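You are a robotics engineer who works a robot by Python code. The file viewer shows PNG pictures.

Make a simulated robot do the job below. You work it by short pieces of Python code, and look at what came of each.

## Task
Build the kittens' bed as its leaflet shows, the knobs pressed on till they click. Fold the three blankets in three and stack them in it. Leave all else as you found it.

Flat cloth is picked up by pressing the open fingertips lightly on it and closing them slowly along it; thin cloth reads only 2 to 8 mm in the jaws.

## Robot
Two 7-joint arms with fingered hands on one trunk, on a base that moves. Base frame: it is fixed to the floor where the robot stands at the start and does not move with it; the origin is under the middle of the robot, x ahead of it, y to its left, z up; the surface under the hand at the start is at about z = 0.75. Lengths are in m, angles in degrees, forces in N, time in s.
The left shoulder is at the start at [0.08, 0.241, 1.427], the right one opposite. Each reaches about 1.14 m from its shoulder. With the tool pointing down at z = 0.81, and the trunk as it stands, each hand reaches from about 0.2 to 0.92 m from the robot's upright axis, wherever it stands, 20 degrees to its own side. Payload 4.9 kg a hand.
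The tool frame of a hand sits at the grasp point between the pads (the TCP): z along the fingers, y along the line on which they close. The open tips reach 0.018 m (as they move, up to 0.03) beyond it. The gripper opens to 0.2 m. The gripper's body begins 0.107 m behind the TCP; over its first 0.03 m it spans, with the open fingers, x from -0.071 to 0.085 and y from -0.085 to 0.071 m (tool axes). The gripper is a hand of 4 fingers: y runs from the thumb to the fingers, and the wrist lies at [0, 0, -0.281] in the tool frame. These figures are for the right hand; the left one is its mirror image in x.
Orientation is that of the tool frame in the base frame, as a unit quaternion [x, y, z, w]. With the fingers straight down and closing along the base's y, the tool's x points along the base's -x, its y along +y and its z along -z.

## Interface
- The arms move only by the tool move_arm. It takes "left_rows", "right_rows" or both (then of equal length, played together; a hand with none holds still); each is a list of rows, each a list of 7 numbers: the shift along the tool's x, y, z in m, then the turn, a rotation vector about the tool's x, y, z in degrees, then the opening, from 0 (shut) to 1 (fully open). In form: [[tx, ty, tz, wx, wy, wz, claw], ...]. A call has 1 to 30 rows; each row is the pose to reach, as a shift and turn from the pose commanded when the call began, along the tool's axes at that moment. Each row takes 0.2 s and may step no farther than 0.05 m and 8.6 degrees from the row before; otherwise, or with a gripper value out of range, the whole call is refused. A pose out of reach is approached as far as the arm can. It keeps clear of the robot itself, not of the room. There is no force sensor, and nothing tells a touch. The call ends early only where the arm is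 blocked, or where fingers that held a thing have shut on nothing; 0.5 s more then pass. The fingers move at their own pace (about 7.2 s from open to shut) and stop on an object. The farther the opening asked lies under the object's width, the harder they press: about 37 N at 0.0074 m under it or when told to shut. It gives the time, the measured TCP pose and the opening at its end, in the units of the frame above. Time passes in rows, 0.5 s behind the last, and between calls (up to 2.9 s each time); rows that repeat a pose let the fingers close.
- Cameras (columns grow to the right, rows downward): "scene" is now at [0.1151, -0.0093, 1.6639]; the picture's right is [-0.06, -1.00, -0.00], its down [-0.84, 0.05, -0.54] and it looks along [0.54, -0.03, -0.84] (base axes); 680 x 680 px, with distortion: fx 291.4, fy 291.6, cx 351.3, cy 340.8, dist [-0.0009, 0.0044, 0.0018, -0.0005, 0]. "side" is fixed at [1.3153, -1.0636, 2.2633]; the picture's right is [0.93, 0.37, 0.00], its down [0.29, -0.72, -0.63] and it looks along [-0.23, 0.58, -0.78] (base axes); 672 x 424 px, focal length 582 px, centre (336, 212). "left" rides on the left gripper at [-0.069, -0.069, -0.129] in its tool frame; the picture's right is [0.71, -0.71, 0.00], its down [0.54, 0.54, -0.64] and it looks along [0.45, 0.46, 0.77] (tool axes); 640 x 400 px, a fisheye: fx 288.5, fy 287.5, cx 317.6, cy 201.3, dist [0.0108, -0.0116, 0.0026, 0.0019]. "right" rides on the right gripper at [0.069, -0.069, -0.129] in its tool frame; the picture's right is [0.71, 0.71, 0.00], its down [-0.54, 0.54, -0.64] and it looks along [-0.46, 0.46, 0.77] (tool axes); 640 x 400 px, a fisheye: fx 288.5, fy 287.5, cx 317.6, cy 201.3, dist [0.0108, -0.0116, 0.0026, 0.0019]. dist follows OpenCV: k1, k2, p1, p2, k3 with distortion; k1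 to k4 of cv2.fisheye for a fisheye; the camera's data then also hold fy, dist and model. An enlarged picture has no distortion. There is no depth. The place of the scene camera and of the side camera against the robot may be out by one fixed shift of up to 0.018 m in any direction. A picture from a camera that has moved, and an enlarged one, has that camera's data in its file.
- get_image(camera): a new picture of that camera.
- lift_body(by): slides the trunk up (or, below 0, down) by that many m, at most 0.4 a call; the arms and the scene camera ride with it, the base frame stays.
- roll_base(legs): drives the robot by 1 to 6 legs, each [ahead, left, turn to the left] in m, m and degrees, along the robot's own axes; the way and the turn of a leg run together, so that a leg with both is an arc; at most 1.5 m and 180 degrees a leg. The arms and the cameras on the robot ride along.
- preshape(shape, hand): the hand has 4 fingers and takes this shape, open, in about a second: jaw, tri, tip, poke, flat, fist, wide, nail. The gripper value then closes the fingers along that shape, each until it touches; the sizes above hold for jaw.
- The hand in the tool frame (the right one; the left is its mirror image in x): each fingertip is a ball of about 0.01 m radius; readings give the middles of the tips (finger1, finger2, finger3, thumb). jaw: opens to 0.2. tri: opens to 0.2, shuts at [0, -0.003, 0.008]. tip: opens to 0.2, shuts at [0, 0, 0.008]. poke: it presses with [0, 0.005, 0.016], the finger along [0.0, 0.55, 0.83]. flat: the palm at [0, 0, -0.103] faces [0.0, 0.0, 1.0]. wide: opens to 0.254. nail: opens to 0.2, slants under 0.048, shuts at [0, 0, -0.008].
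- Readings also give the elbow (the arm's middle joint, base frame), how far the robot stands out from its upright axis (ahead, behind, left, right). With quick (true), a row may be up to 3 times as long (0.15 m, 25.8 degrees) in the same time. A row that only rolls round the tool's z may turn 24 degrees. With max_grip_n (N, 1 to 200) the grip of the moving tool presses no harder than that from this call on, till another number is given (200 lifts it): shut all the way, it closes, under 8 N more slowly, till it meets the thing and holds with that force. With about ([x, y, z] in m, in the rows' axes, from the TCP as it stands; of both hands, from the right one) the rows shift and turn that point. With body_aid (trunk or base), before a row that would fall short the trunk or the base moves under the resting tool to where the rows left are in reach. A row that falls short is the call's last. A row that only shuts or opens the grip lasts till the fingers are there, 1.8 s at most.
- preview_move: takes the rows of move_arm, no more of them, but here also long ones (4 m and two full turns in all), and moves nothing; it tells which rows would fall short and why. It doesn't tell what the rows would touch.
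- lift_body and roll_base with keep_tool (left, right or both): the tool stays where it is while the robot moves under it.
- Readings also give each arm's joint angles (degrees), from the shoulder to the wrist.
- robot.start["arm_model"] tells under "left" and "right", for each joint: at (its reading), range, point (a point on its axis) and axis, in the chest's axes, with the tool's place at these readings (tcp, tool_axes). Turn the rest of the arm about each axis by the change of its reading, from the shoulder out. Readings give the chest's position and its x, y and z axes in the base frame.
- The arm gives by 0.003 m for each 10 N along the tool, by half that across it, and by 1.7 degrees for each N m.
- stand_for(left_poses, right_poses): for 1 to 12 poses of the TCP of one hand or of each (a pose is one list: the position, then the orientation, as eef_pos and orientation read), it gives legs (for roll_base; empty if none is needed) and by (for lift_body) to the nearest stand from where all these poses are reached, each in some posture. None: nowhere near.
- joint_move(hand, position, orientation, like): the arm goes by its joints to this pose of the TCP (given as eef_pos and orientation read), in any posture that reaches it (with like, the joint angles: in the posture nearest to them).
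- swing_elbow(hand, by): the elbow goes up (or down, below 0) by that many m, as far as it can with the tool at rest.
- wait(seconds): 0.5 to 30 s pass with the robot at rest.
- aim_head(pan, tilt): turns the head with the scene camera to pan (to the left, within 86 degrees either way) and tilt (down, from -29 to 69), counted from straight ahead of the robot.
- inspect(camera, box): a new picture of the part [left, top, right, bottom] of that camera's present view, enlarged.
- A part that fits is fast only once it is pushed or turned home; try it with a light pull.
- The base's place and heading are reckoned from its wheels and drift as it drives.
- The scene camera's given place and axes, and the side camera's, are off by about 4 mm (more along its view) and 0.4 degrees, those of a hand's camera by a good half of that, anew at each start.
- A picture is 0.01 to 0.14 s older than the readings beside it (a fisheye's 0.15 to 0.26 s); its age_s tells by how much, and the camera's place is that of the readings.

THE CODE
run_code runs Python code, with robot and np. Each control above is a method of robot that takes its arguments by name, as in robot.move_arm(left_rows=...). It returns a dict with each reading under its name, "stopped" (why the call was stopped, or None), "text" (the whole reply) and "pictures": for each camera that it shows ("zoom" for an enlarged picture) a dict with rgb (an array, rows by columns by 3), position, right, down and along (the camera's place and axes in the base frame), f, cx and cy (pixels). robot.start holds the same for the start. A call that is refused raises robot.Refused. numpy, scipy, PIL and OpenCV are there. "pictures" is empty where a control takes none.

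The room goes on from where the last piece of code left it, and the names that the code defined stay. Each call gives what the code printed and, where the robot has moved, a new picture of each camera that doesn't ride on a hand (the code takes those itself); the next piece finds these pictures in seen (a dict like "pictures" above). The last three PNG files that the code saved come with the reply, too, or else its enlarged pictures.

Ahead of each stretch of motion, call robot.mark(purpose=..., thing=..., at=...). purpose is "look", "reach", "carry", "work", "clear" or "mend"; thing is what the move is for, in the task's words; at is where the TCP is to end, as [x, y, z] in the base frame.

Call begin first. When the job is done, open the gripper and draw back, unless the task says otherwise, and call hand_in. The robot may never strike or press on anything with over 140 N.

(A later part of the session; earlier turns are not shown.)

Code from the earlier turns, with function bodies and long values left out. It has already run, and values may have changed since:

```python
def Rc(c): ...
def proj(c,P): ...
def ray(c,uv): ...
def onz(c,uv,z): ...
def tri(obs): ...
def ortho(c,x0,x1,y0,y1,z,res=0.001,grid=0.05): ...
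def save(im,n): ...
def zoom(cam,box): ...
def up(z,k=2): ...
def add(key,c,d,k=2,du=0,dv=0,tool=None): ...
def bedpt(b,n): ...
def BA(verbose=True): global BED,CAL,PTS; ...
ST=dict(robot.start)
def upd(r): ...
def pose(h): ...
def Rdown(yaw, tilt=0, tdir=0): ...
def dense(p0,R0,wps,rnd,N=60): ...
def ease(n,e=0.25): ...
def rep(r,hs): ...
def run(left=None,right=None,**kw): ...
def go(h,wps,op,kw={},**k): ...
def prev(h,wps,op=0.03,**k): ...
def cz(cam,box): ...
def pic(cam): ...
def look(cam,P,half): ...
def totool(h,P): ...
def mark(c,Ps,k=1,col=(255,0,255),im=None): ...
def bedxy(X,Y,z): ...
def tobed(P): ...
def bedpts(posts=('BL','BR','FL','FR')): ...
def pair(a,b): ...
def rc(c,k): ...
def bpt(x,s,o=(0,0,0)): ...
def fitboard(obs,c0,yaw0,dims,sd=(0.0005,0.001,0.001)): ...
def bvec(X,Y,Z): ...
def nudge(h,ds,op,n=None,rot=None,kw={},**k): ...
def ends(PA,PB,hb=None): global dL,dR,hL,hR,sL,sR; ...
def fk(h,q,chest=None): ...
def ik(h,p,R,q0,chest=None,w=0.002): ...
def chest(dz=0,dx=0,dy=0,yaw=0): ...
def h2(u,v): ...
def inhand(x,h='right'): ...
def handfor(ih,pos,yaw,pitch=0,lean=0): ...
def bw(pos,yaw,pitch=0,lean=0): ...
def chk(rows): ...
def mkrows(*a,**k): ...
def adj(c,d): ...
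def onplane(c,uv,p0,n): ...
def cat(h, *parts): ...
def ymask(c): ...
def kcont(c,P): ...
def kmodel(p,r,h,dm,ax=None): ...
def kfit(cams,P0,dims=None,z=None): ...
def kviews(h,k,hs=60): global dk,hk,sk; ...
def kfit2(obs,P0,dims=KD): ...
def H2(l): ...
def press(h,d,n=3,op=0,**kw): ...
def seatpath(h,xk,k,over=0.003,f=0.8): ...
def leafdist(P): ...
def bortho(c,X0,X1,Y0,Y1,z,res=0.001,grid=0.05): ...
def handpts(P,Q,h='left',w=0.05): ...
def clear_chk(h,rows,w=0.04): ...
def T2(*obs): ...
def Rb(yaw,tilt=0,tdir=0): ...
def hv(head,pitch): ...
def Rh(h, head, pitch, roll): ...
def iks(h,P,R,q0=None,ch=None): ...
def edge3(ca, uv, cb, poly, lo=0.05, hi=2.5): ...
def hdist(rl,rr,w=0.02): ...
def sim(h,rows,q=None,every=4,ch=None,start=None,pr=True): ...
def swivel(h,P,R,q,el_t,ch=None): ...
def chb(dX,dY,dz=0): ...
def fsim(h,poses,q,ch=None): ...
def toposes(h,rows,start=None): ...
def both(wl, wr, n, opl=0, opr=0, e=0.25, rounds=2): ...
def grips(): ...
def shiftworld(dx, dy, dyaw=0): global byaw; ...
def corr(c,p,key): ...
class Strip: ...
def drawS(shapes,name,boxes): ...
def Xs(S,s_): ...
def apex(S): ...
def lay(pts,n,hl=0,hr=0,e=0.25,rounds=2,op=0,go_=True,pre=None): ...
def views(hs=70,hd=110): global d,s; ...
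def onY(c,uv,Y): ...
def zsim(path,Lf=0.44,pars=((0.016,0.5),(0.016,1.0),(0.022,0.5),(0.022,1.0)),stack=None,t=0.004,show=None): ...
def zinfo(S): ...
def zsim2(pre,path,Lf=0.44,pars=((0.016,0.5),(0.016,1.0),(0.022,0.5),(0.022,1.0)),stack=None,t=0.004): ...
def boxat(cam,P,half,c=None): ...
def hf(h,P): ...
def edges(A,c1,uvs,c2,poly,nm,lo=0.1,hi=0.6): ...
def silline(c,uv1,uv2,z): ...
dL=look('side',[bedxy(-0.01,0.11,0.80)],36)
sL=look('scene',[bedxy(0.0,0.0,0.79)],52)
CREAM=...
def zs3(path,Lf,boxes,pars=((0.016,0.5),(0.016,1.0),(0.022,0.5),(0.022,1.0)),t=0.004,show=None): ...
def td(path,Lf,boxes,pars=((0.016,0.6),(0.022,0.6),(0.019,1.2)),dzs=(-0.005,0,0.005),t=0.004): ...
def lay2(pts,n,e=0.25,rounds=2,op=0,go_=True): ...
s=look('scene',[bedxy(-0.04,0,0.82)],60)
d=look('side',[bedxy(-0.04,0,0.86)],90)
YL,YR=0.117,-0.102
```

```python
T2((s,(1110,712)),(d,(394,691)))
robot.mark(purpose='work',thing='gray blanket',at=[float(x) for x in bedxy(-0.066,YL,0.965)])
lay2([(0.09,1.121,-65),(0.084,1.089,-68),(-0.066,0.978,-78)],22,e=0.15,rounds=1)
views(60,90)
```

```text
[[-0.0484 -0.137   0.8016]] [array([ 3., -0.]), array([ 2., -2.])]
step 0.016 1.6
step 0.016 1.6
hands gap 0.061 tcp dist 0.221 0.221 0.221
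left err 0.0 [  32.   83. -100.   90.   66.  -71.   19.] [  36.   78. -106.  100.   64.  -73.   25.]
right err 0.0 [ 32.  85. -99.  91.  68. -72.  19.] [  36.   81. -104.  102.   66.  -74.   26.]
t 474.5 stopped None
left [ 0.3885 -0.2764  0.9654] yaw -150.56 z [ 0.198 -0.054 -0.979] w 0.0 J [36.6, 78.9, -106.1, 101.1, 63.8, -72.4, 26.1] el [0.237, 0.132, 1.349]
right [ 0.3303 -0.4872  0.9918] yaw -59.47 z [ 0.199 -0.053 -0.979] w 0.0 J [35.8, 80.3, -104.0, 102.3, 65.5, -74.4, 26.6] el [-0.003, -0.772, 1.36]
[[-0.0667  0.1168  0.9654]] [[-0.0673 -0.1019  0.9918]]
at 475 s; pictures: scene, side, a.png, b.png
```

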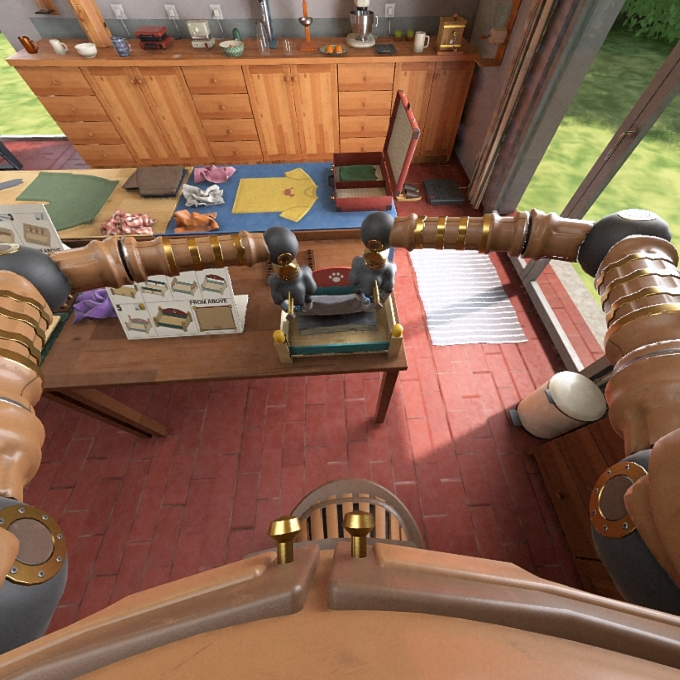

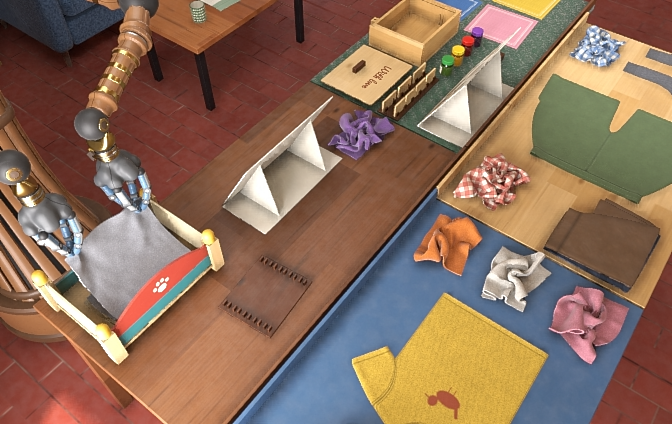

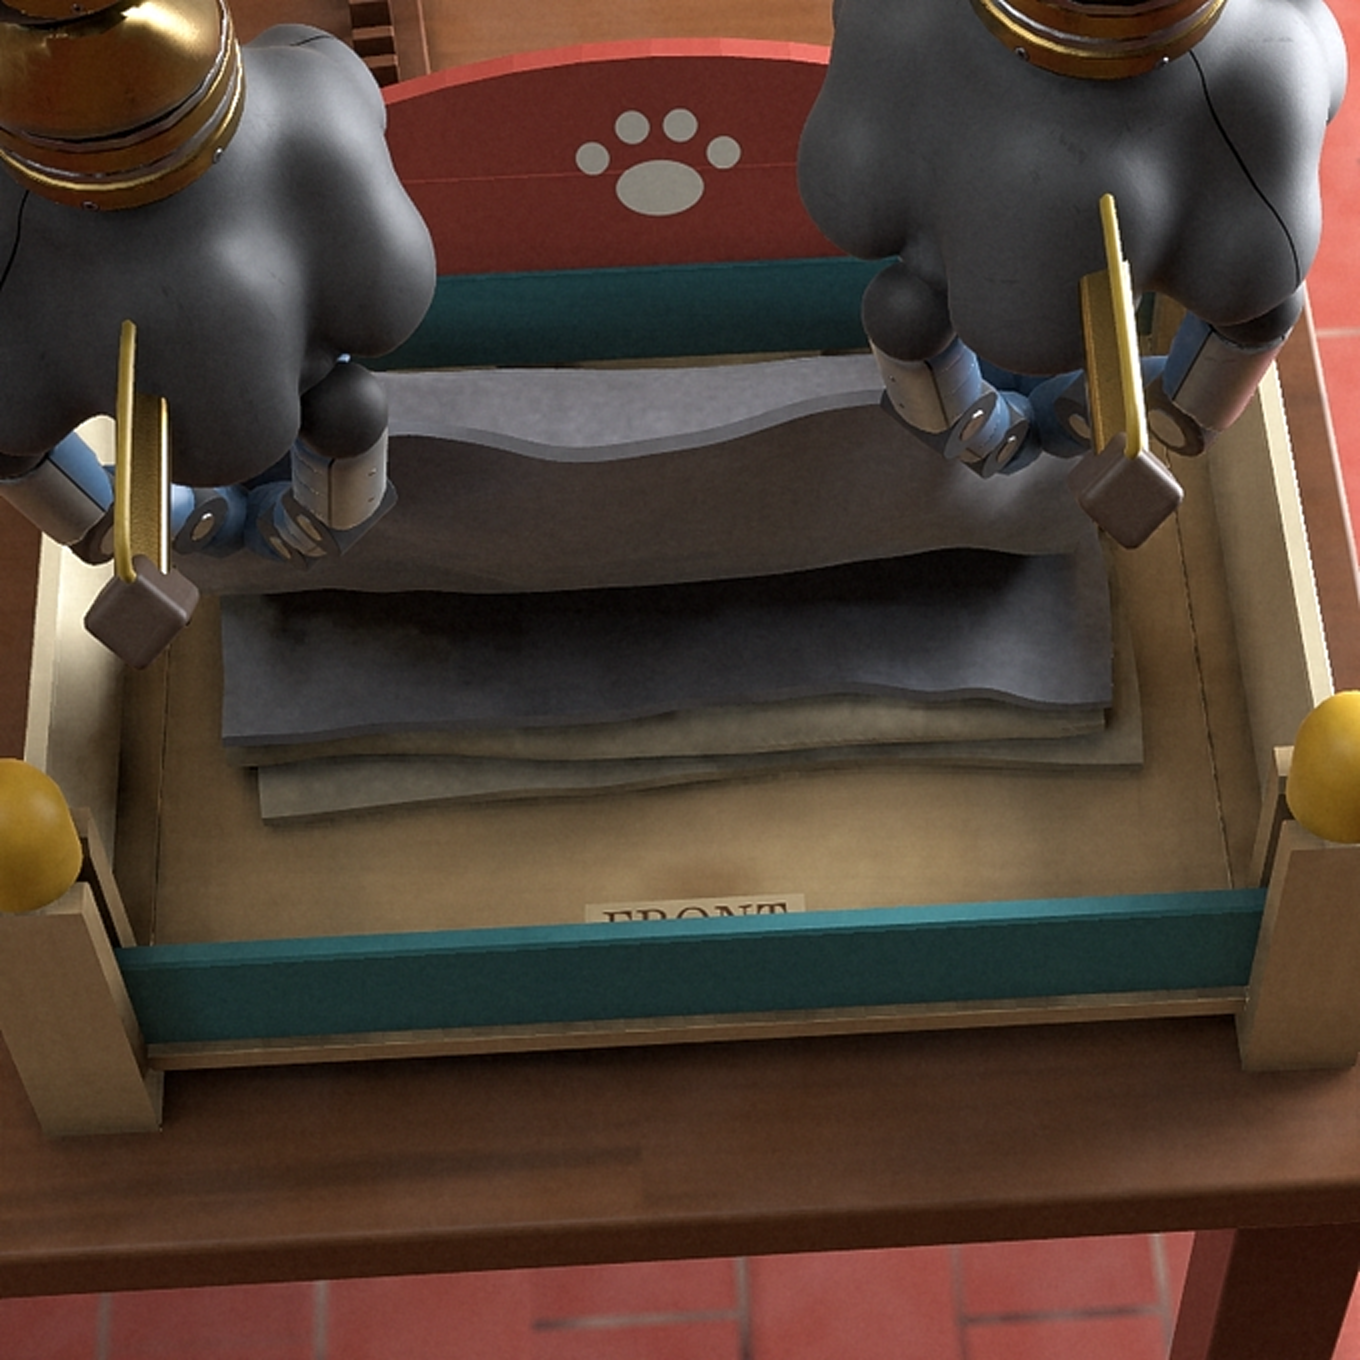

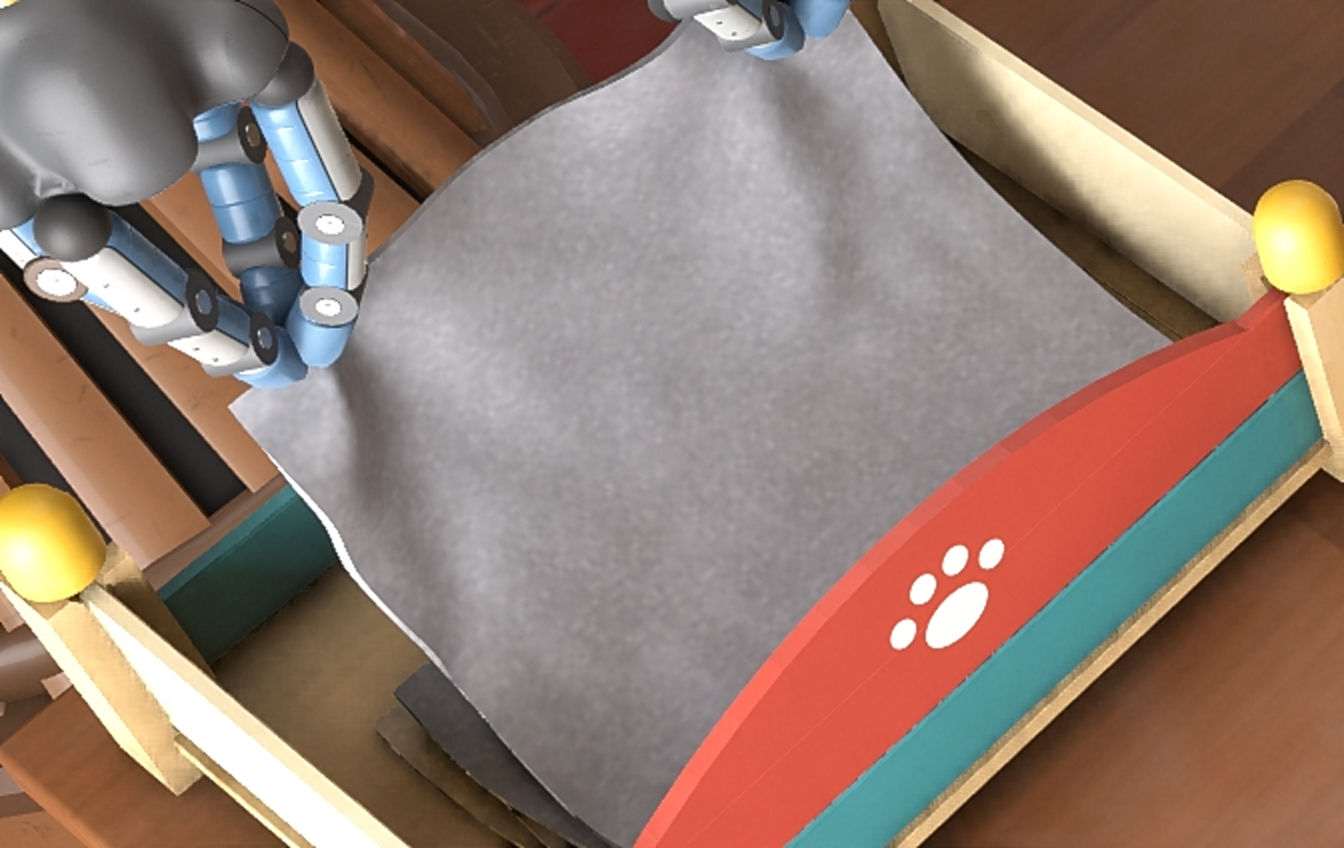

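```python
for uv in [(400,372),(600,369),(850,356)]: print(tobed(onz(s,h2(*uv),0.818)).round(3))
for uv in [(224,742),(500,722),(850,688),(1110,708)]: print(tobed(onz(s,h2(*uv),0.804)).round(3))
pathG=[(-0.07,1.255,-55),(-0.08,1.246,-55),(0.0,1.240,-55),(0.025,1.214,-55),(0.04,1.19,-57),(0.09,1.121,-65),(0.084,1.089,-68),(-0.066,0.978,-78),(-0.069,0.948,-80),(-0.054,0.922,-82),(0.016,0.888,-85),(0.062,0.85,-84)]
zs3(pathG,0.447,CREAM,pars=((0.018,0.7),(0.022,0.7)))
```

```text
[[0.095 0.092 0.818]]
[[0.092 0.024 0.818]]
[[ 0.093 -0.061  0.818]]
[[-0.045  0.148  0.804]]
[[-0.043  0.06   0.804]]
[[-0.036 -0.053  0.804]]
[[-0.049 -0.136  0.804]]
0.018 0.7 end -0.051 | fold1 s 0.156 X 0.097 | fold2 s 0.306 X -0.045 | top 0.825 ['-0.074', '-0.048', '-0.050', '-0.050', '-0.050']
0.022 0.7 end -0.051 | fold1 s 0.151 X 0.093 | fold2 s 0.301 X -0.045 | top 0.829 ['-0.073', '-0.048', '-0.051', '-0.051', '-0.051']
at 475 s; pictures: a.png
```

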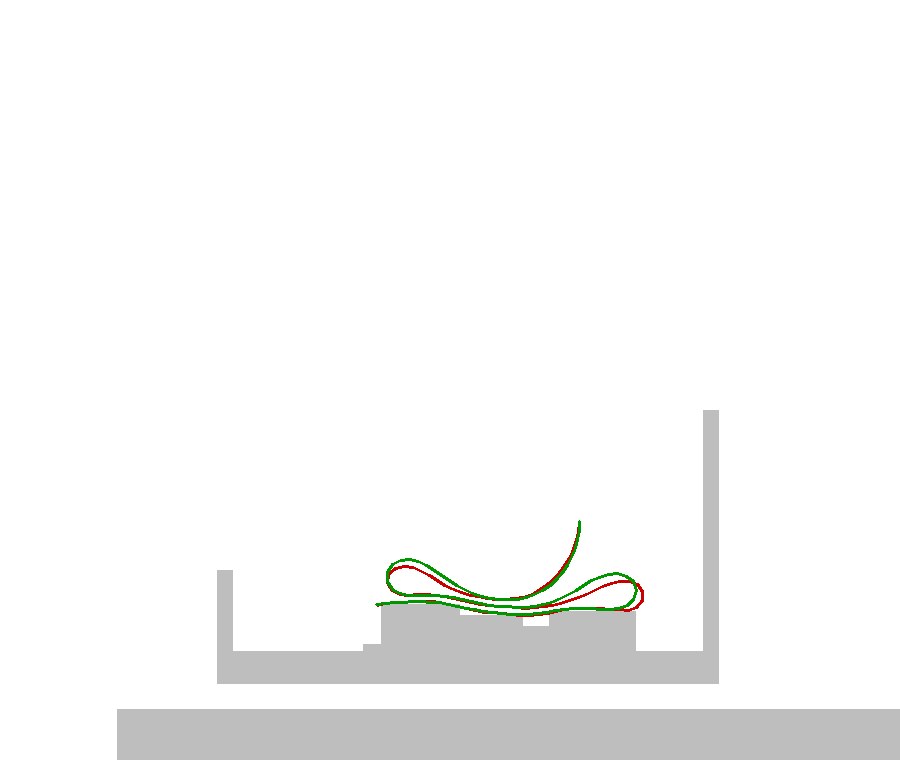

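```python
robot.mark(purpose='work',thing='gray blanket',at=[float(x) for x in bedxy(0.058,YL,0.834)])
lay2([(-0.069,0.948,-80),(-0.054,0.922,-82),(0.016,0.888,-84,0.2),(0.064,0.847,-83,0.45)],18,e=0.2,rounds=1)
views(60,90)
```

```text
step 0.014 0.9
step 0.014 0.9
hands gap 0.061 tcp dist 0.22 0.221 0.221
left err 0.0 [  28.   73. -106.   78.   70.  -68.   11.] [  19.   69. -103.   56.   74.  -63.   -1.]
right err 0.0 [  28.   75. -104.   79.   71.  -70.   12.] [  18.   71. -102.   55.   75.  -64.   -2.]
t 479.4 stopped None
left [ 0.5081 -0.3095  0.8341] yaw -150.59 z [ 0.112 -0.034 -0.993] w 0.0 J [19.8, 69.2, -103.1, 57.7, 73.3, -63.1, -0.5] el [0.233, 0.002, 1.278]
right [ 0.4632 -0.5243  0.8582] yaw -60.02 z [ 0.113 -0.028 -0.993] w 0.0 J [18.0, 71.1, -102.3, 56.3, 75.1, -64.5, -0.8] el [0.063, -0.652, 1.292]
[[0.0574 0.1163 0.8341]] [[ 0.0706 -0.1027  0.8582]]
at 480 s; pictures: scene, side, a.png, b.png
```

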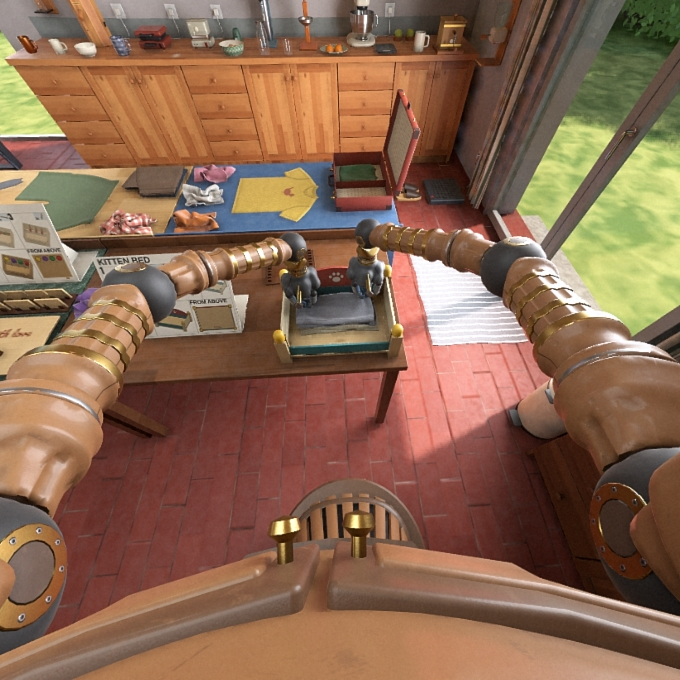

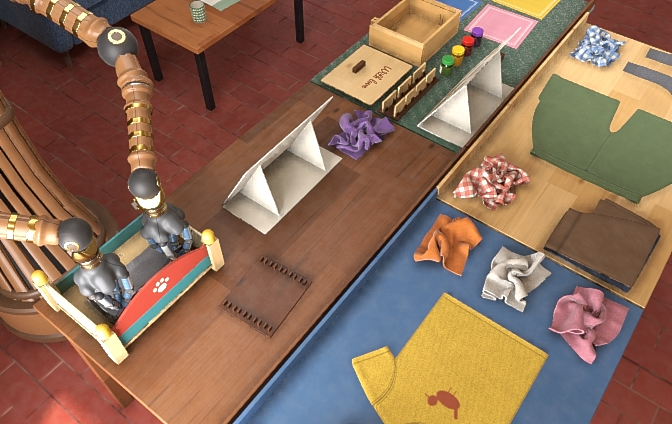

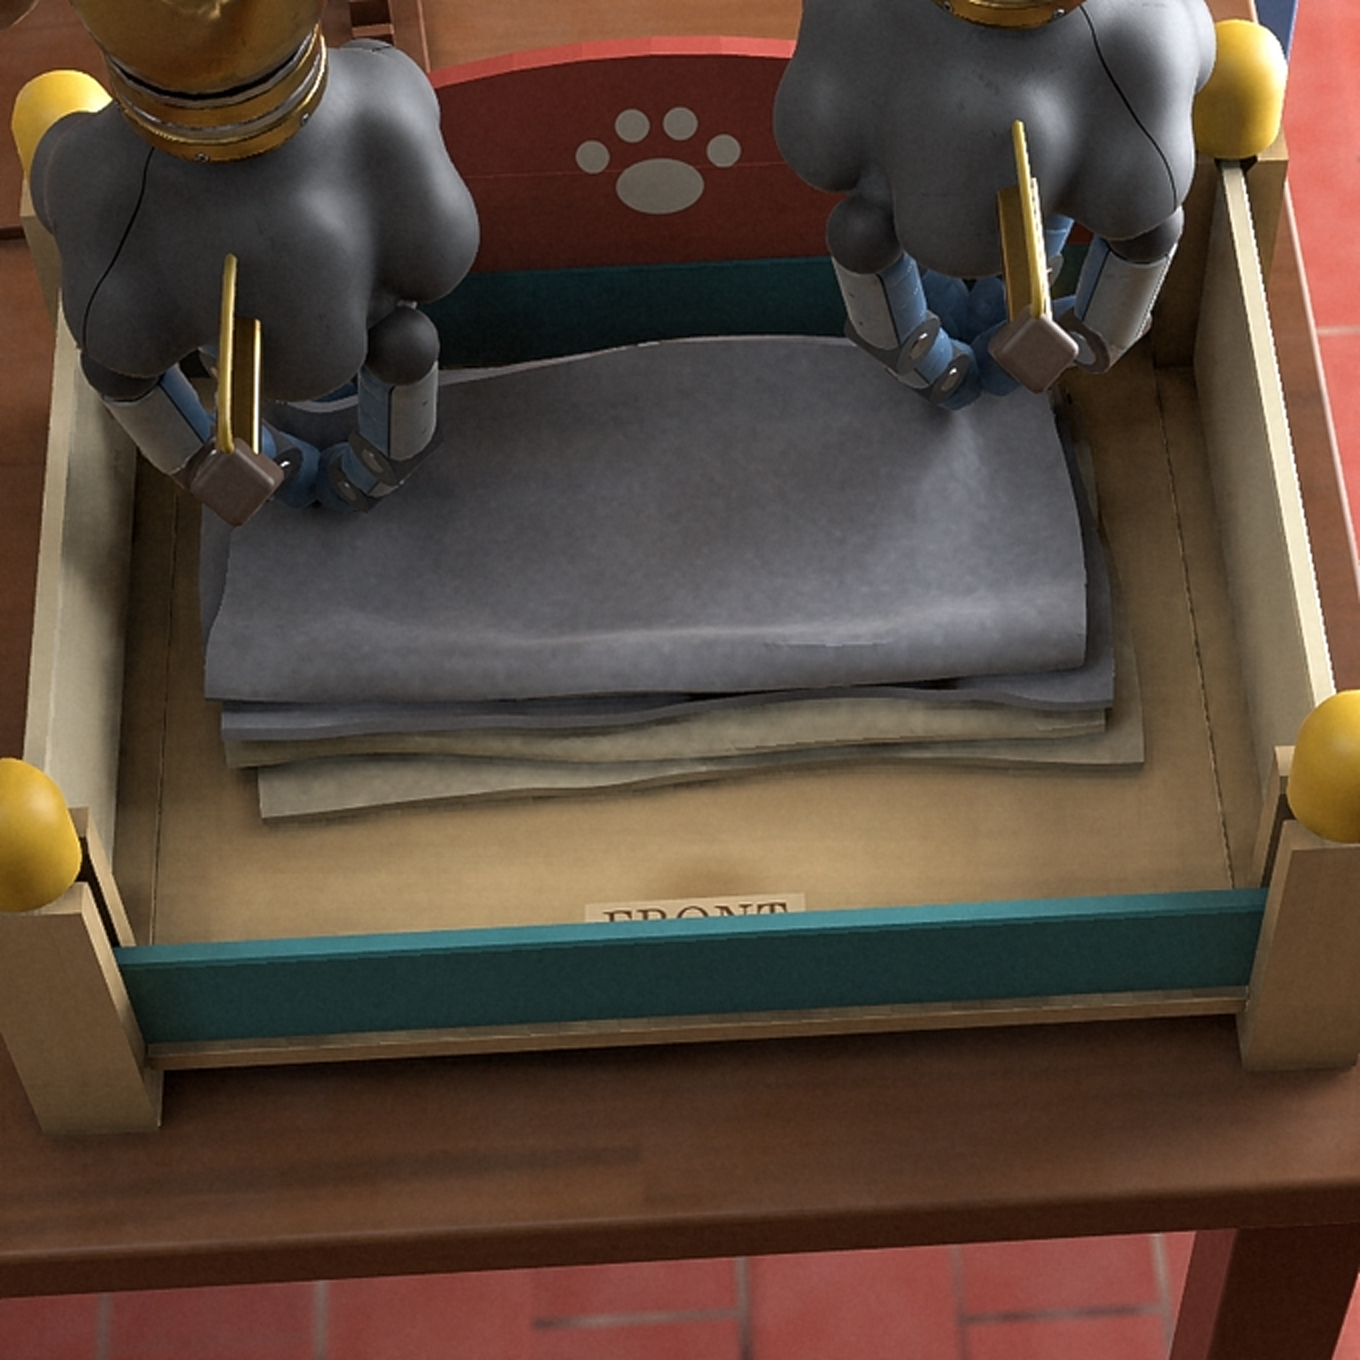

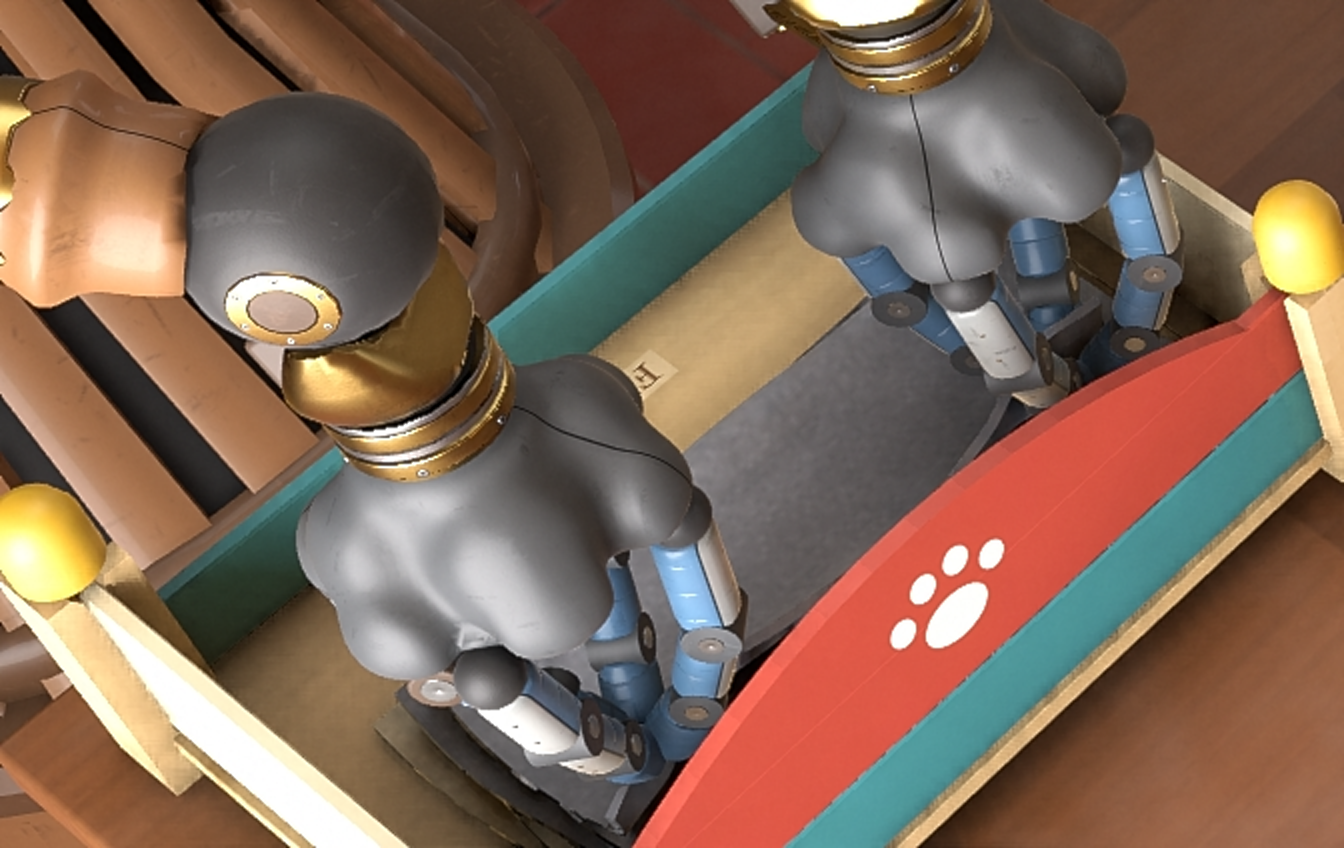

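```python
robot.mark(purpose='clear',thing='gray blanket',at=[float(x) for x in bedxy(0.04,YL,0.98)])
r=run(left=[[0,0,0,0,0,0,0.14]],right=[[0,0,0,0,0,0,0.14]])
lay2([(0.071,0.863,-83,0.3),(0.066,0.90,-83,0.2),(0.04,0.995,-82)],9,op=0.028)
views(60,90)
```

```text
t 480.9 stopped None
left [ 0.5083 -0.3095  0.834 ] yaw -150.59 z [ 0.112 -0.034 -0.993] w 0.03 J [19.8, 69.2, -103.1, 57.7, 73.3, -63.1, -0.5] el [0.233, 0.002, 1.278]
right [ 0.4634 -0.5242  0.8583] yaw -60.02 z [ 0.113 -0.028 -0.993] w 0.0277 J [18.0, 71.1, -102.3, 56.4, 75.0, -64.5, -0.8] el [0.063, -0.652, 1.292]
step 0.023 0.2
step 0.023 0.2
hands gap 0.061 tcp dist 0.221 0.221 0.221
left err 0.0 [  23.   75. -102.   67.   74.  -69.    4.] [  27.   80. -100.   77.   75.  -73.    8.]
right err 0.0 [  23.   77. -101.   68.   76.  -70.    4.] [  27.   81. -100.   78.   77.  -74.    9.]
t 483.3 stopped None
left [ 0.4917 -0.3042  0.982 ] yaw -150.54 z [ 0.137 -0.034 -0.99 ] w 0.0286 J [27.4, 79.9, -100.7, 77.9, 75.0, -72.6, 9.1] el [0.254, 0.062, 1.36]
right [ 0.433  -0.5148  1.0091] yaw -59.88 z [ 0.136 -0.04  -0.99 ] w 0.0277 J [26.9, 81.3, -99.1, 79.2, 75.9, -74.7, 10.2] el [0.044, -0.721, 1.372]
[[0.0402 0.1171 0.982 ]] [[ 0.039  -0.1015  1.0091]]
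at 483 s; pictures: scene, side, a.png, b.png
```

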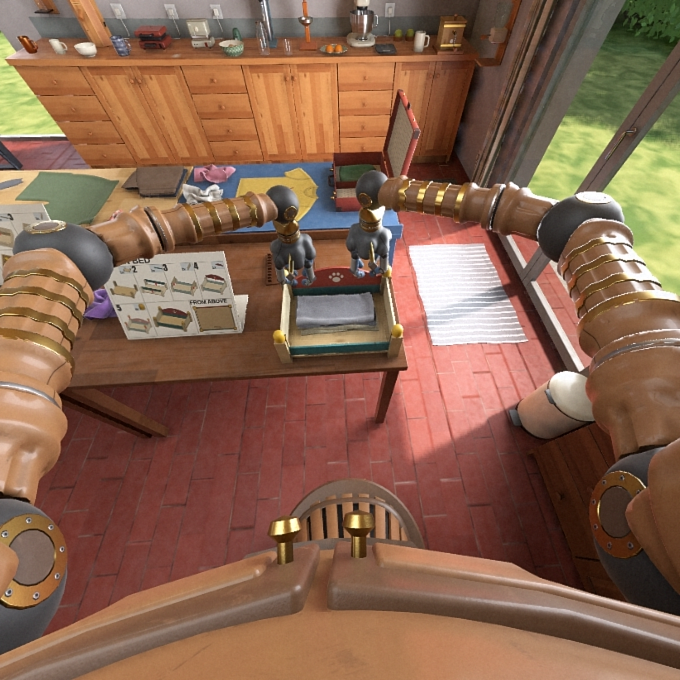

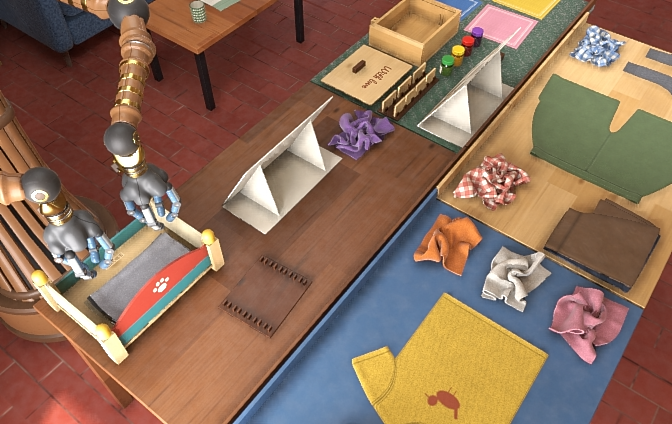

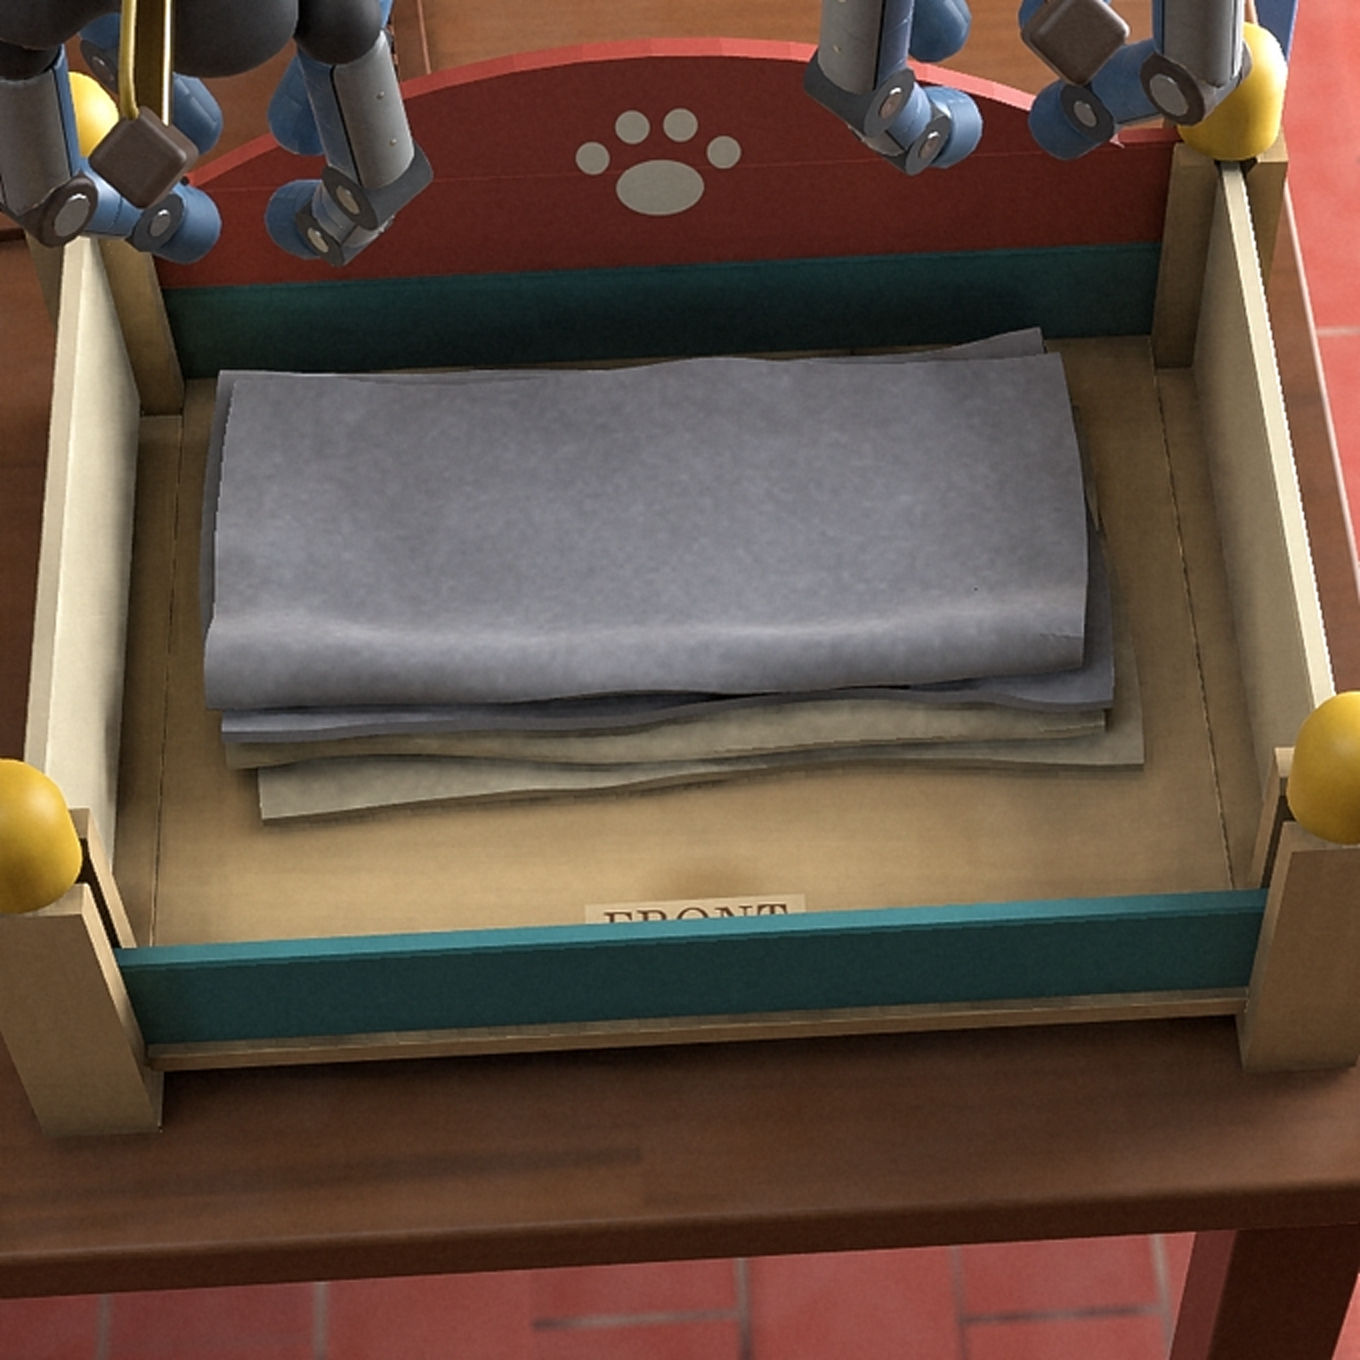

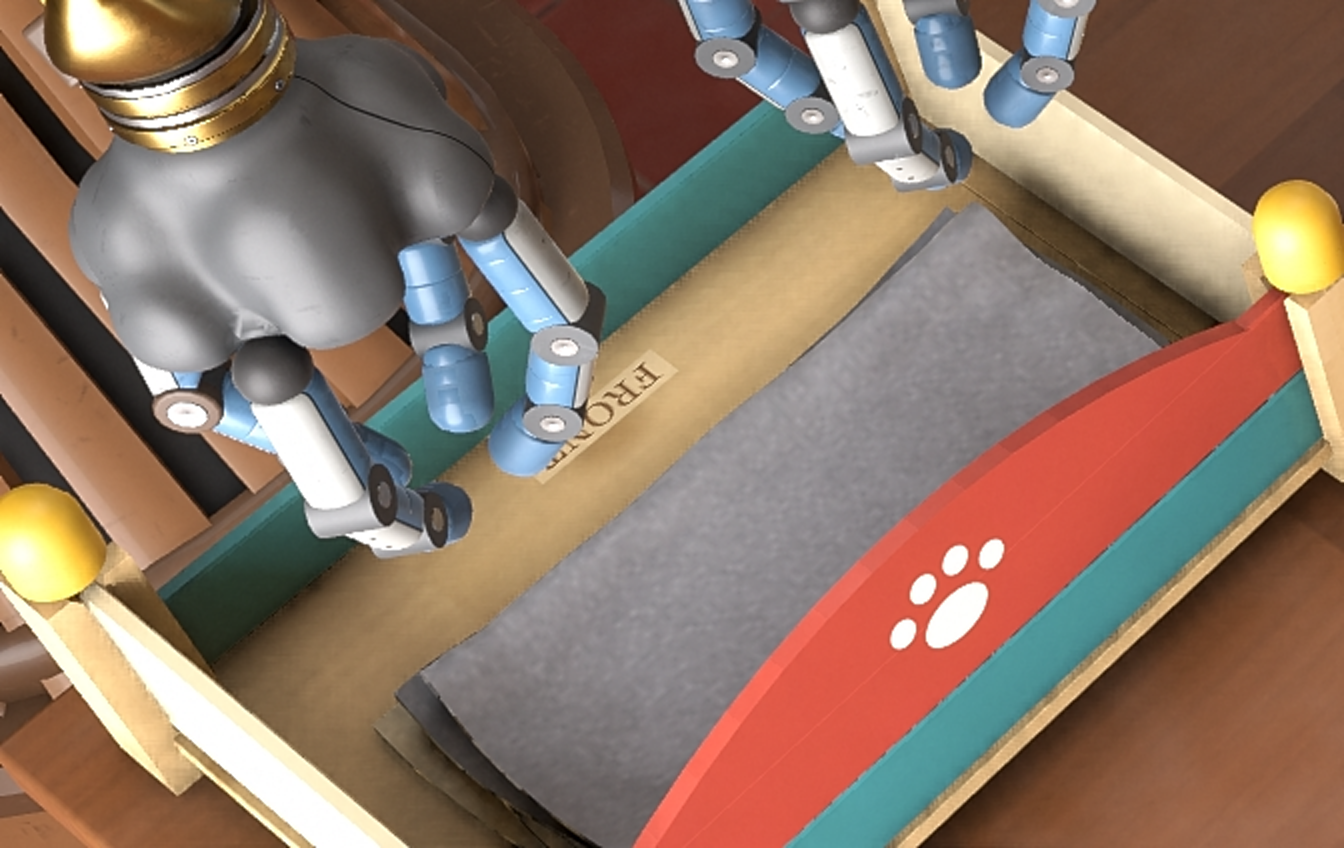

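```python
dp_=look('side',[bedxy(0.14,0.93,0.77)],38); save(up(dp_,2),'a.png')
sp_=look('scene',[bedxy(0.1,0.97,0.77)],30); save(up(sp_,2),'b.png')
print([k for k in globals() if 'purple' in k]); save(up(d_purple,1),'c.png')
```

```text
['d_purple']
at 483 s; pictures: a.png, b.png, c.png
```

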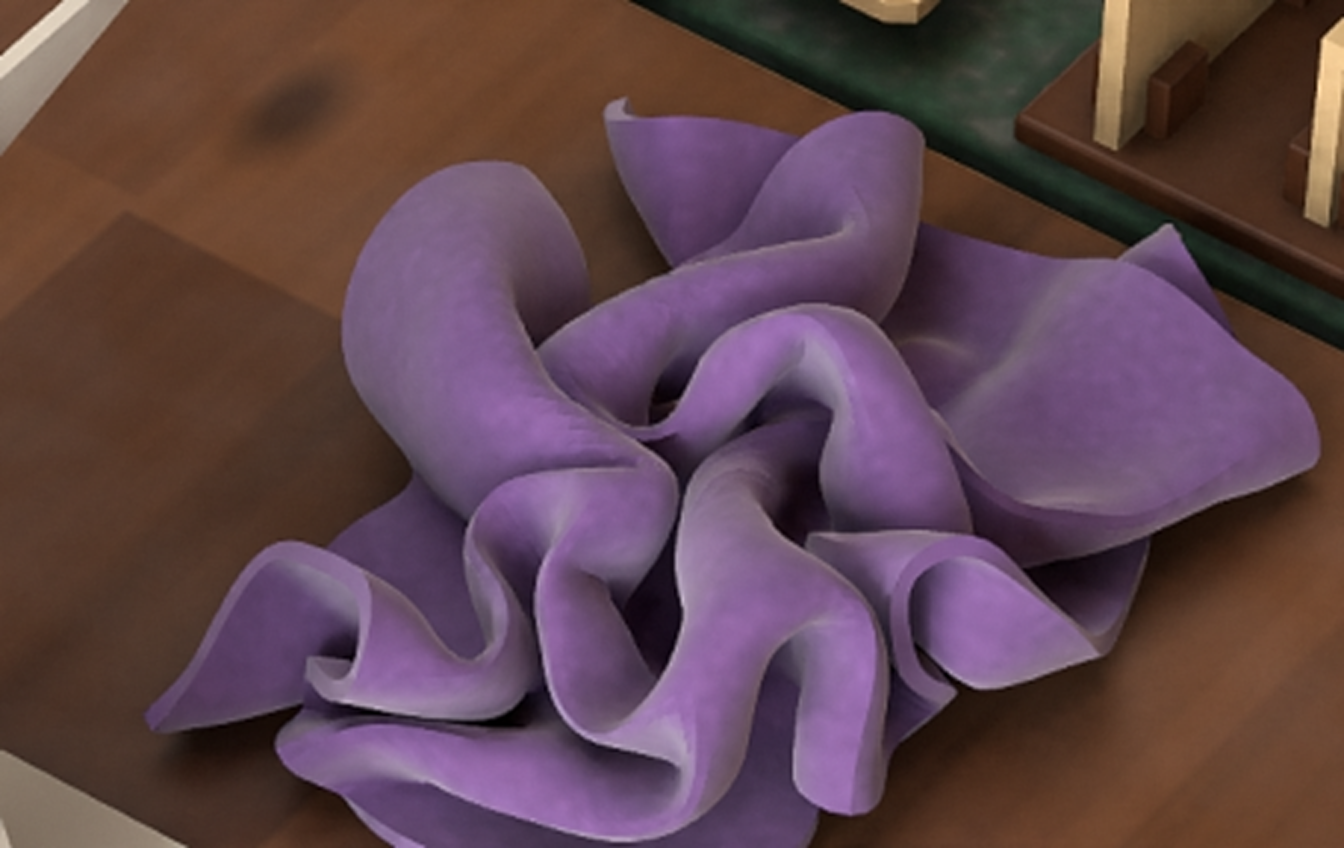

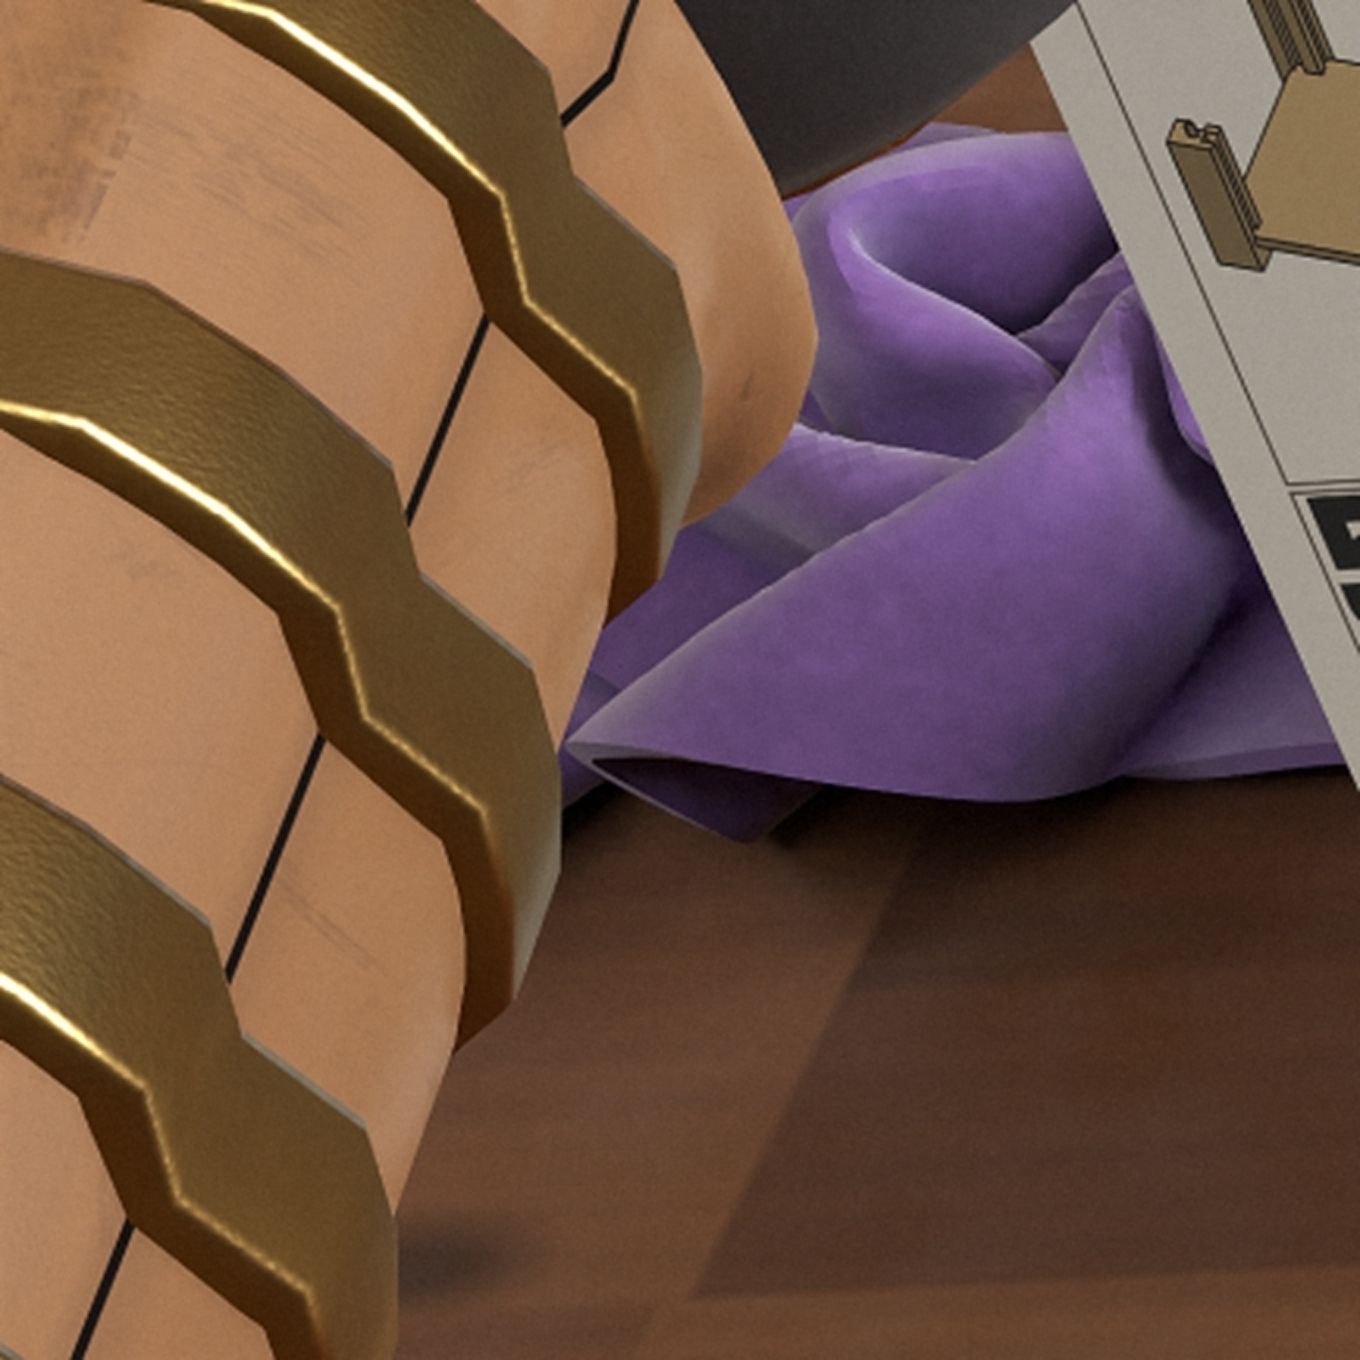

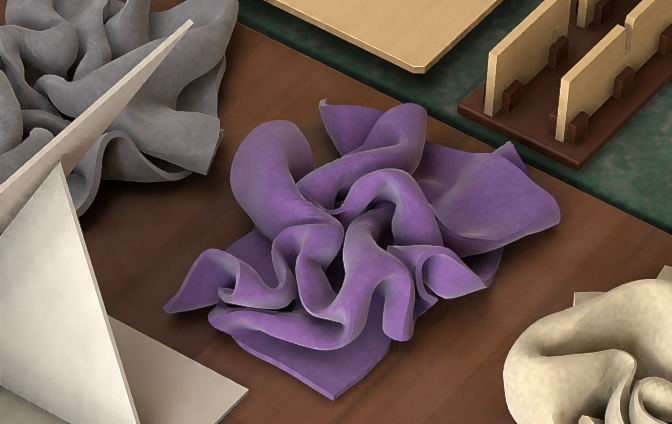

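```python
for zz in(0.78,0.79,0.80): print(tobed(onz(dp_,h2(860,160),zz)).round(3))
RGp=Rh('left',42,-63,210);Pg=bedxy(0.105,1.005,0.785);DX,DY=0.17,0.25
iks('left',Pg,RGp,ch=chb(DX,DY))
ph=Pg-RGp.apply([0,0,0.125]);p0_=ph-bvec(DX,DY,0);print(tobed(ph),tobed(p0_))
wps=[(bedxy(-0.07,0.3,1.03),Rh('left',14,-76,188)),(bedxy(-0.12,0.58,0.97),Rh('left',36,-66,205)),(p0_,RGp)]
rows=mkrows('left',wps,lambda s_:0.028+0.027*min(1,s_*1.5),n=24,rnd=0.05);chk(rows);clear_chk('left',rows,0.055)
Q,E=fsim('left',toposes('left',rows),ST['left_joint angles']);print(E,Q[-1].round())
print([leafdist(handpts(p0_+bvec(DX,DY,0)*f,RGp,'left',0.055)).min().round(3) for f in(0,.25,.5,.75,1)], leafdist(handpts(Pg,RGp,'left',0.055)).min())
print([leafdist(handpts(pose('right')[0]+bvec(DX,DY,0)*f,pose('right')[1],'right',0.03)).min().round(3) for f in(0,.5,1)])
```

```text
[[0.13  1.013 0.78 ]]
[[0.136 1.004 0.79 ]]
[[0.142 0.994 0.8  ]]
[  66.   71. -121.   58.   59.  -36.  -15.] 0.0 el [-0.32  0.86  1.28] wr [0.01 0.92 1.03]
[[0.06282741 0.96702763 0.89637582]] [[-0.10717259  0.71702763  0.89637582]]
step 0.037 1.6
leaf: hand 0.112 forearm 0.364 ik 0.0 [  78.   81. -118.   85.   52.  -48.   -4.]
2.58324388295199e-06 [  77.   81. -119.   85.   53.  -48.   -3.]
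[np.float64(0.112), np.float64(0.075), np.float64(0.049), np.float64(0.055), np.float64(0.085)] 0.0984429676015065
[np.float64(0.413), np.float64(0.285), np.float64(0.17)]
at 483 s; pictures: none, as the robot has not moved
```

```python
Pg=bedxy(0.13,1.003,0.785);DX,DY=0.19,0.22
RGp=Rh('left',44,-62,205)
iks('left',Pg,RGp,ch=chb(DX,DY))
ph=bedxy(0.065,0.975,0.915);p0_=ph-bvec(DX,DY,0);print(tobed(p0_))
cl=[leafdist(handpts(p0_+bvec(DX,DY,0)*f,RGp,'left',0.055)).min().round(3) for f in np.linspace(0,1,9)];print(cl)
wps=[(bedxy(-0.07,0.3,1.03),Rh('left',14,-76,188)),(bedxy(-0.13,0.6,0.975),Rh('left',37,-66,201)),(p0_,RGp)]
rows=mkrows('left',wps,lambda s_:0.028+0.027*min(1,s_*1.5),n=24,rnd=0.05);chk(rows);clear_chk('left',rows,0.055)
assert min(cl)>0.07
robot.mark(purpose='reach',thing='purple blanket',at=[float(x) for x in Pg])
r=run(left=rows)
r=upd(robot.roll_base(legs=[[DX,DY,0]]));rep(r,['left','right']);print(tobed(np.array(ST['chest position'])),ST['robot x, y, heading'])
sb=look('scene',bedpts(),110); save(mark(sb,bedpts(),2),'b.png')
hp=boxat('left',[bedxy(0.13,0.98,0.78)],110); save(up(hp,2),'a.png')
```

```text
[  65.   69. -118.   52.   61.  -36.  -13.] 0.0 el [-0.29  0.82  1.26] wr [0.04 0.91 1.03]
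[[-0.125  0.755  0.915]]
[np.float64(0.136), np.float64(0.115), np.float64(0.095), np.float64(0.08), np.float64(0.073), np.float64(0.071), np.float64(0.072), np.float64(0.084), np.float64(0.095)]
step 0.038 1.9
leaf: hand 0.136 forearm 0.373 ik 0.0 [  81.   82. -117.   85.   53.  -48.   -1.]
t 489.1 stopped None
left [0.5003 0.3548 0.9136] yaw -133.37 z [ 0.409  0.222 -0.885] w 0.0557 J [81.3, 81.5, -117.1, 85.3, 53.4, -48.1, -1.0] el [0.029, 0.396, 1.361]
t 491.7 stopped None
left [0.7416 0.5181 0.9134] yaw -133.39 z [ 0.411  0.225 -0.883] w 0.0557 J [81.3, 81.5, -117.1, 85.4, 52.9, -48.1, -0.6] el [0.269, 0.559, 1.361]
right [ 0.6741 -0.3501  1.0085] yaw -59.89 z [ 0.134 -0.039 -0.99 ] w 0.0277 J [26.9, 81.2, -99.1, 78.8, 76.0, -74.6, 9.9] el [0.285, -0.558, 1.371]
[[-0.57714329  0.22519164  1.4456    ]] [-0.0847, -0.0365, -15.2]
at 492 s; pictures: scene, side, b.png, a.png
```

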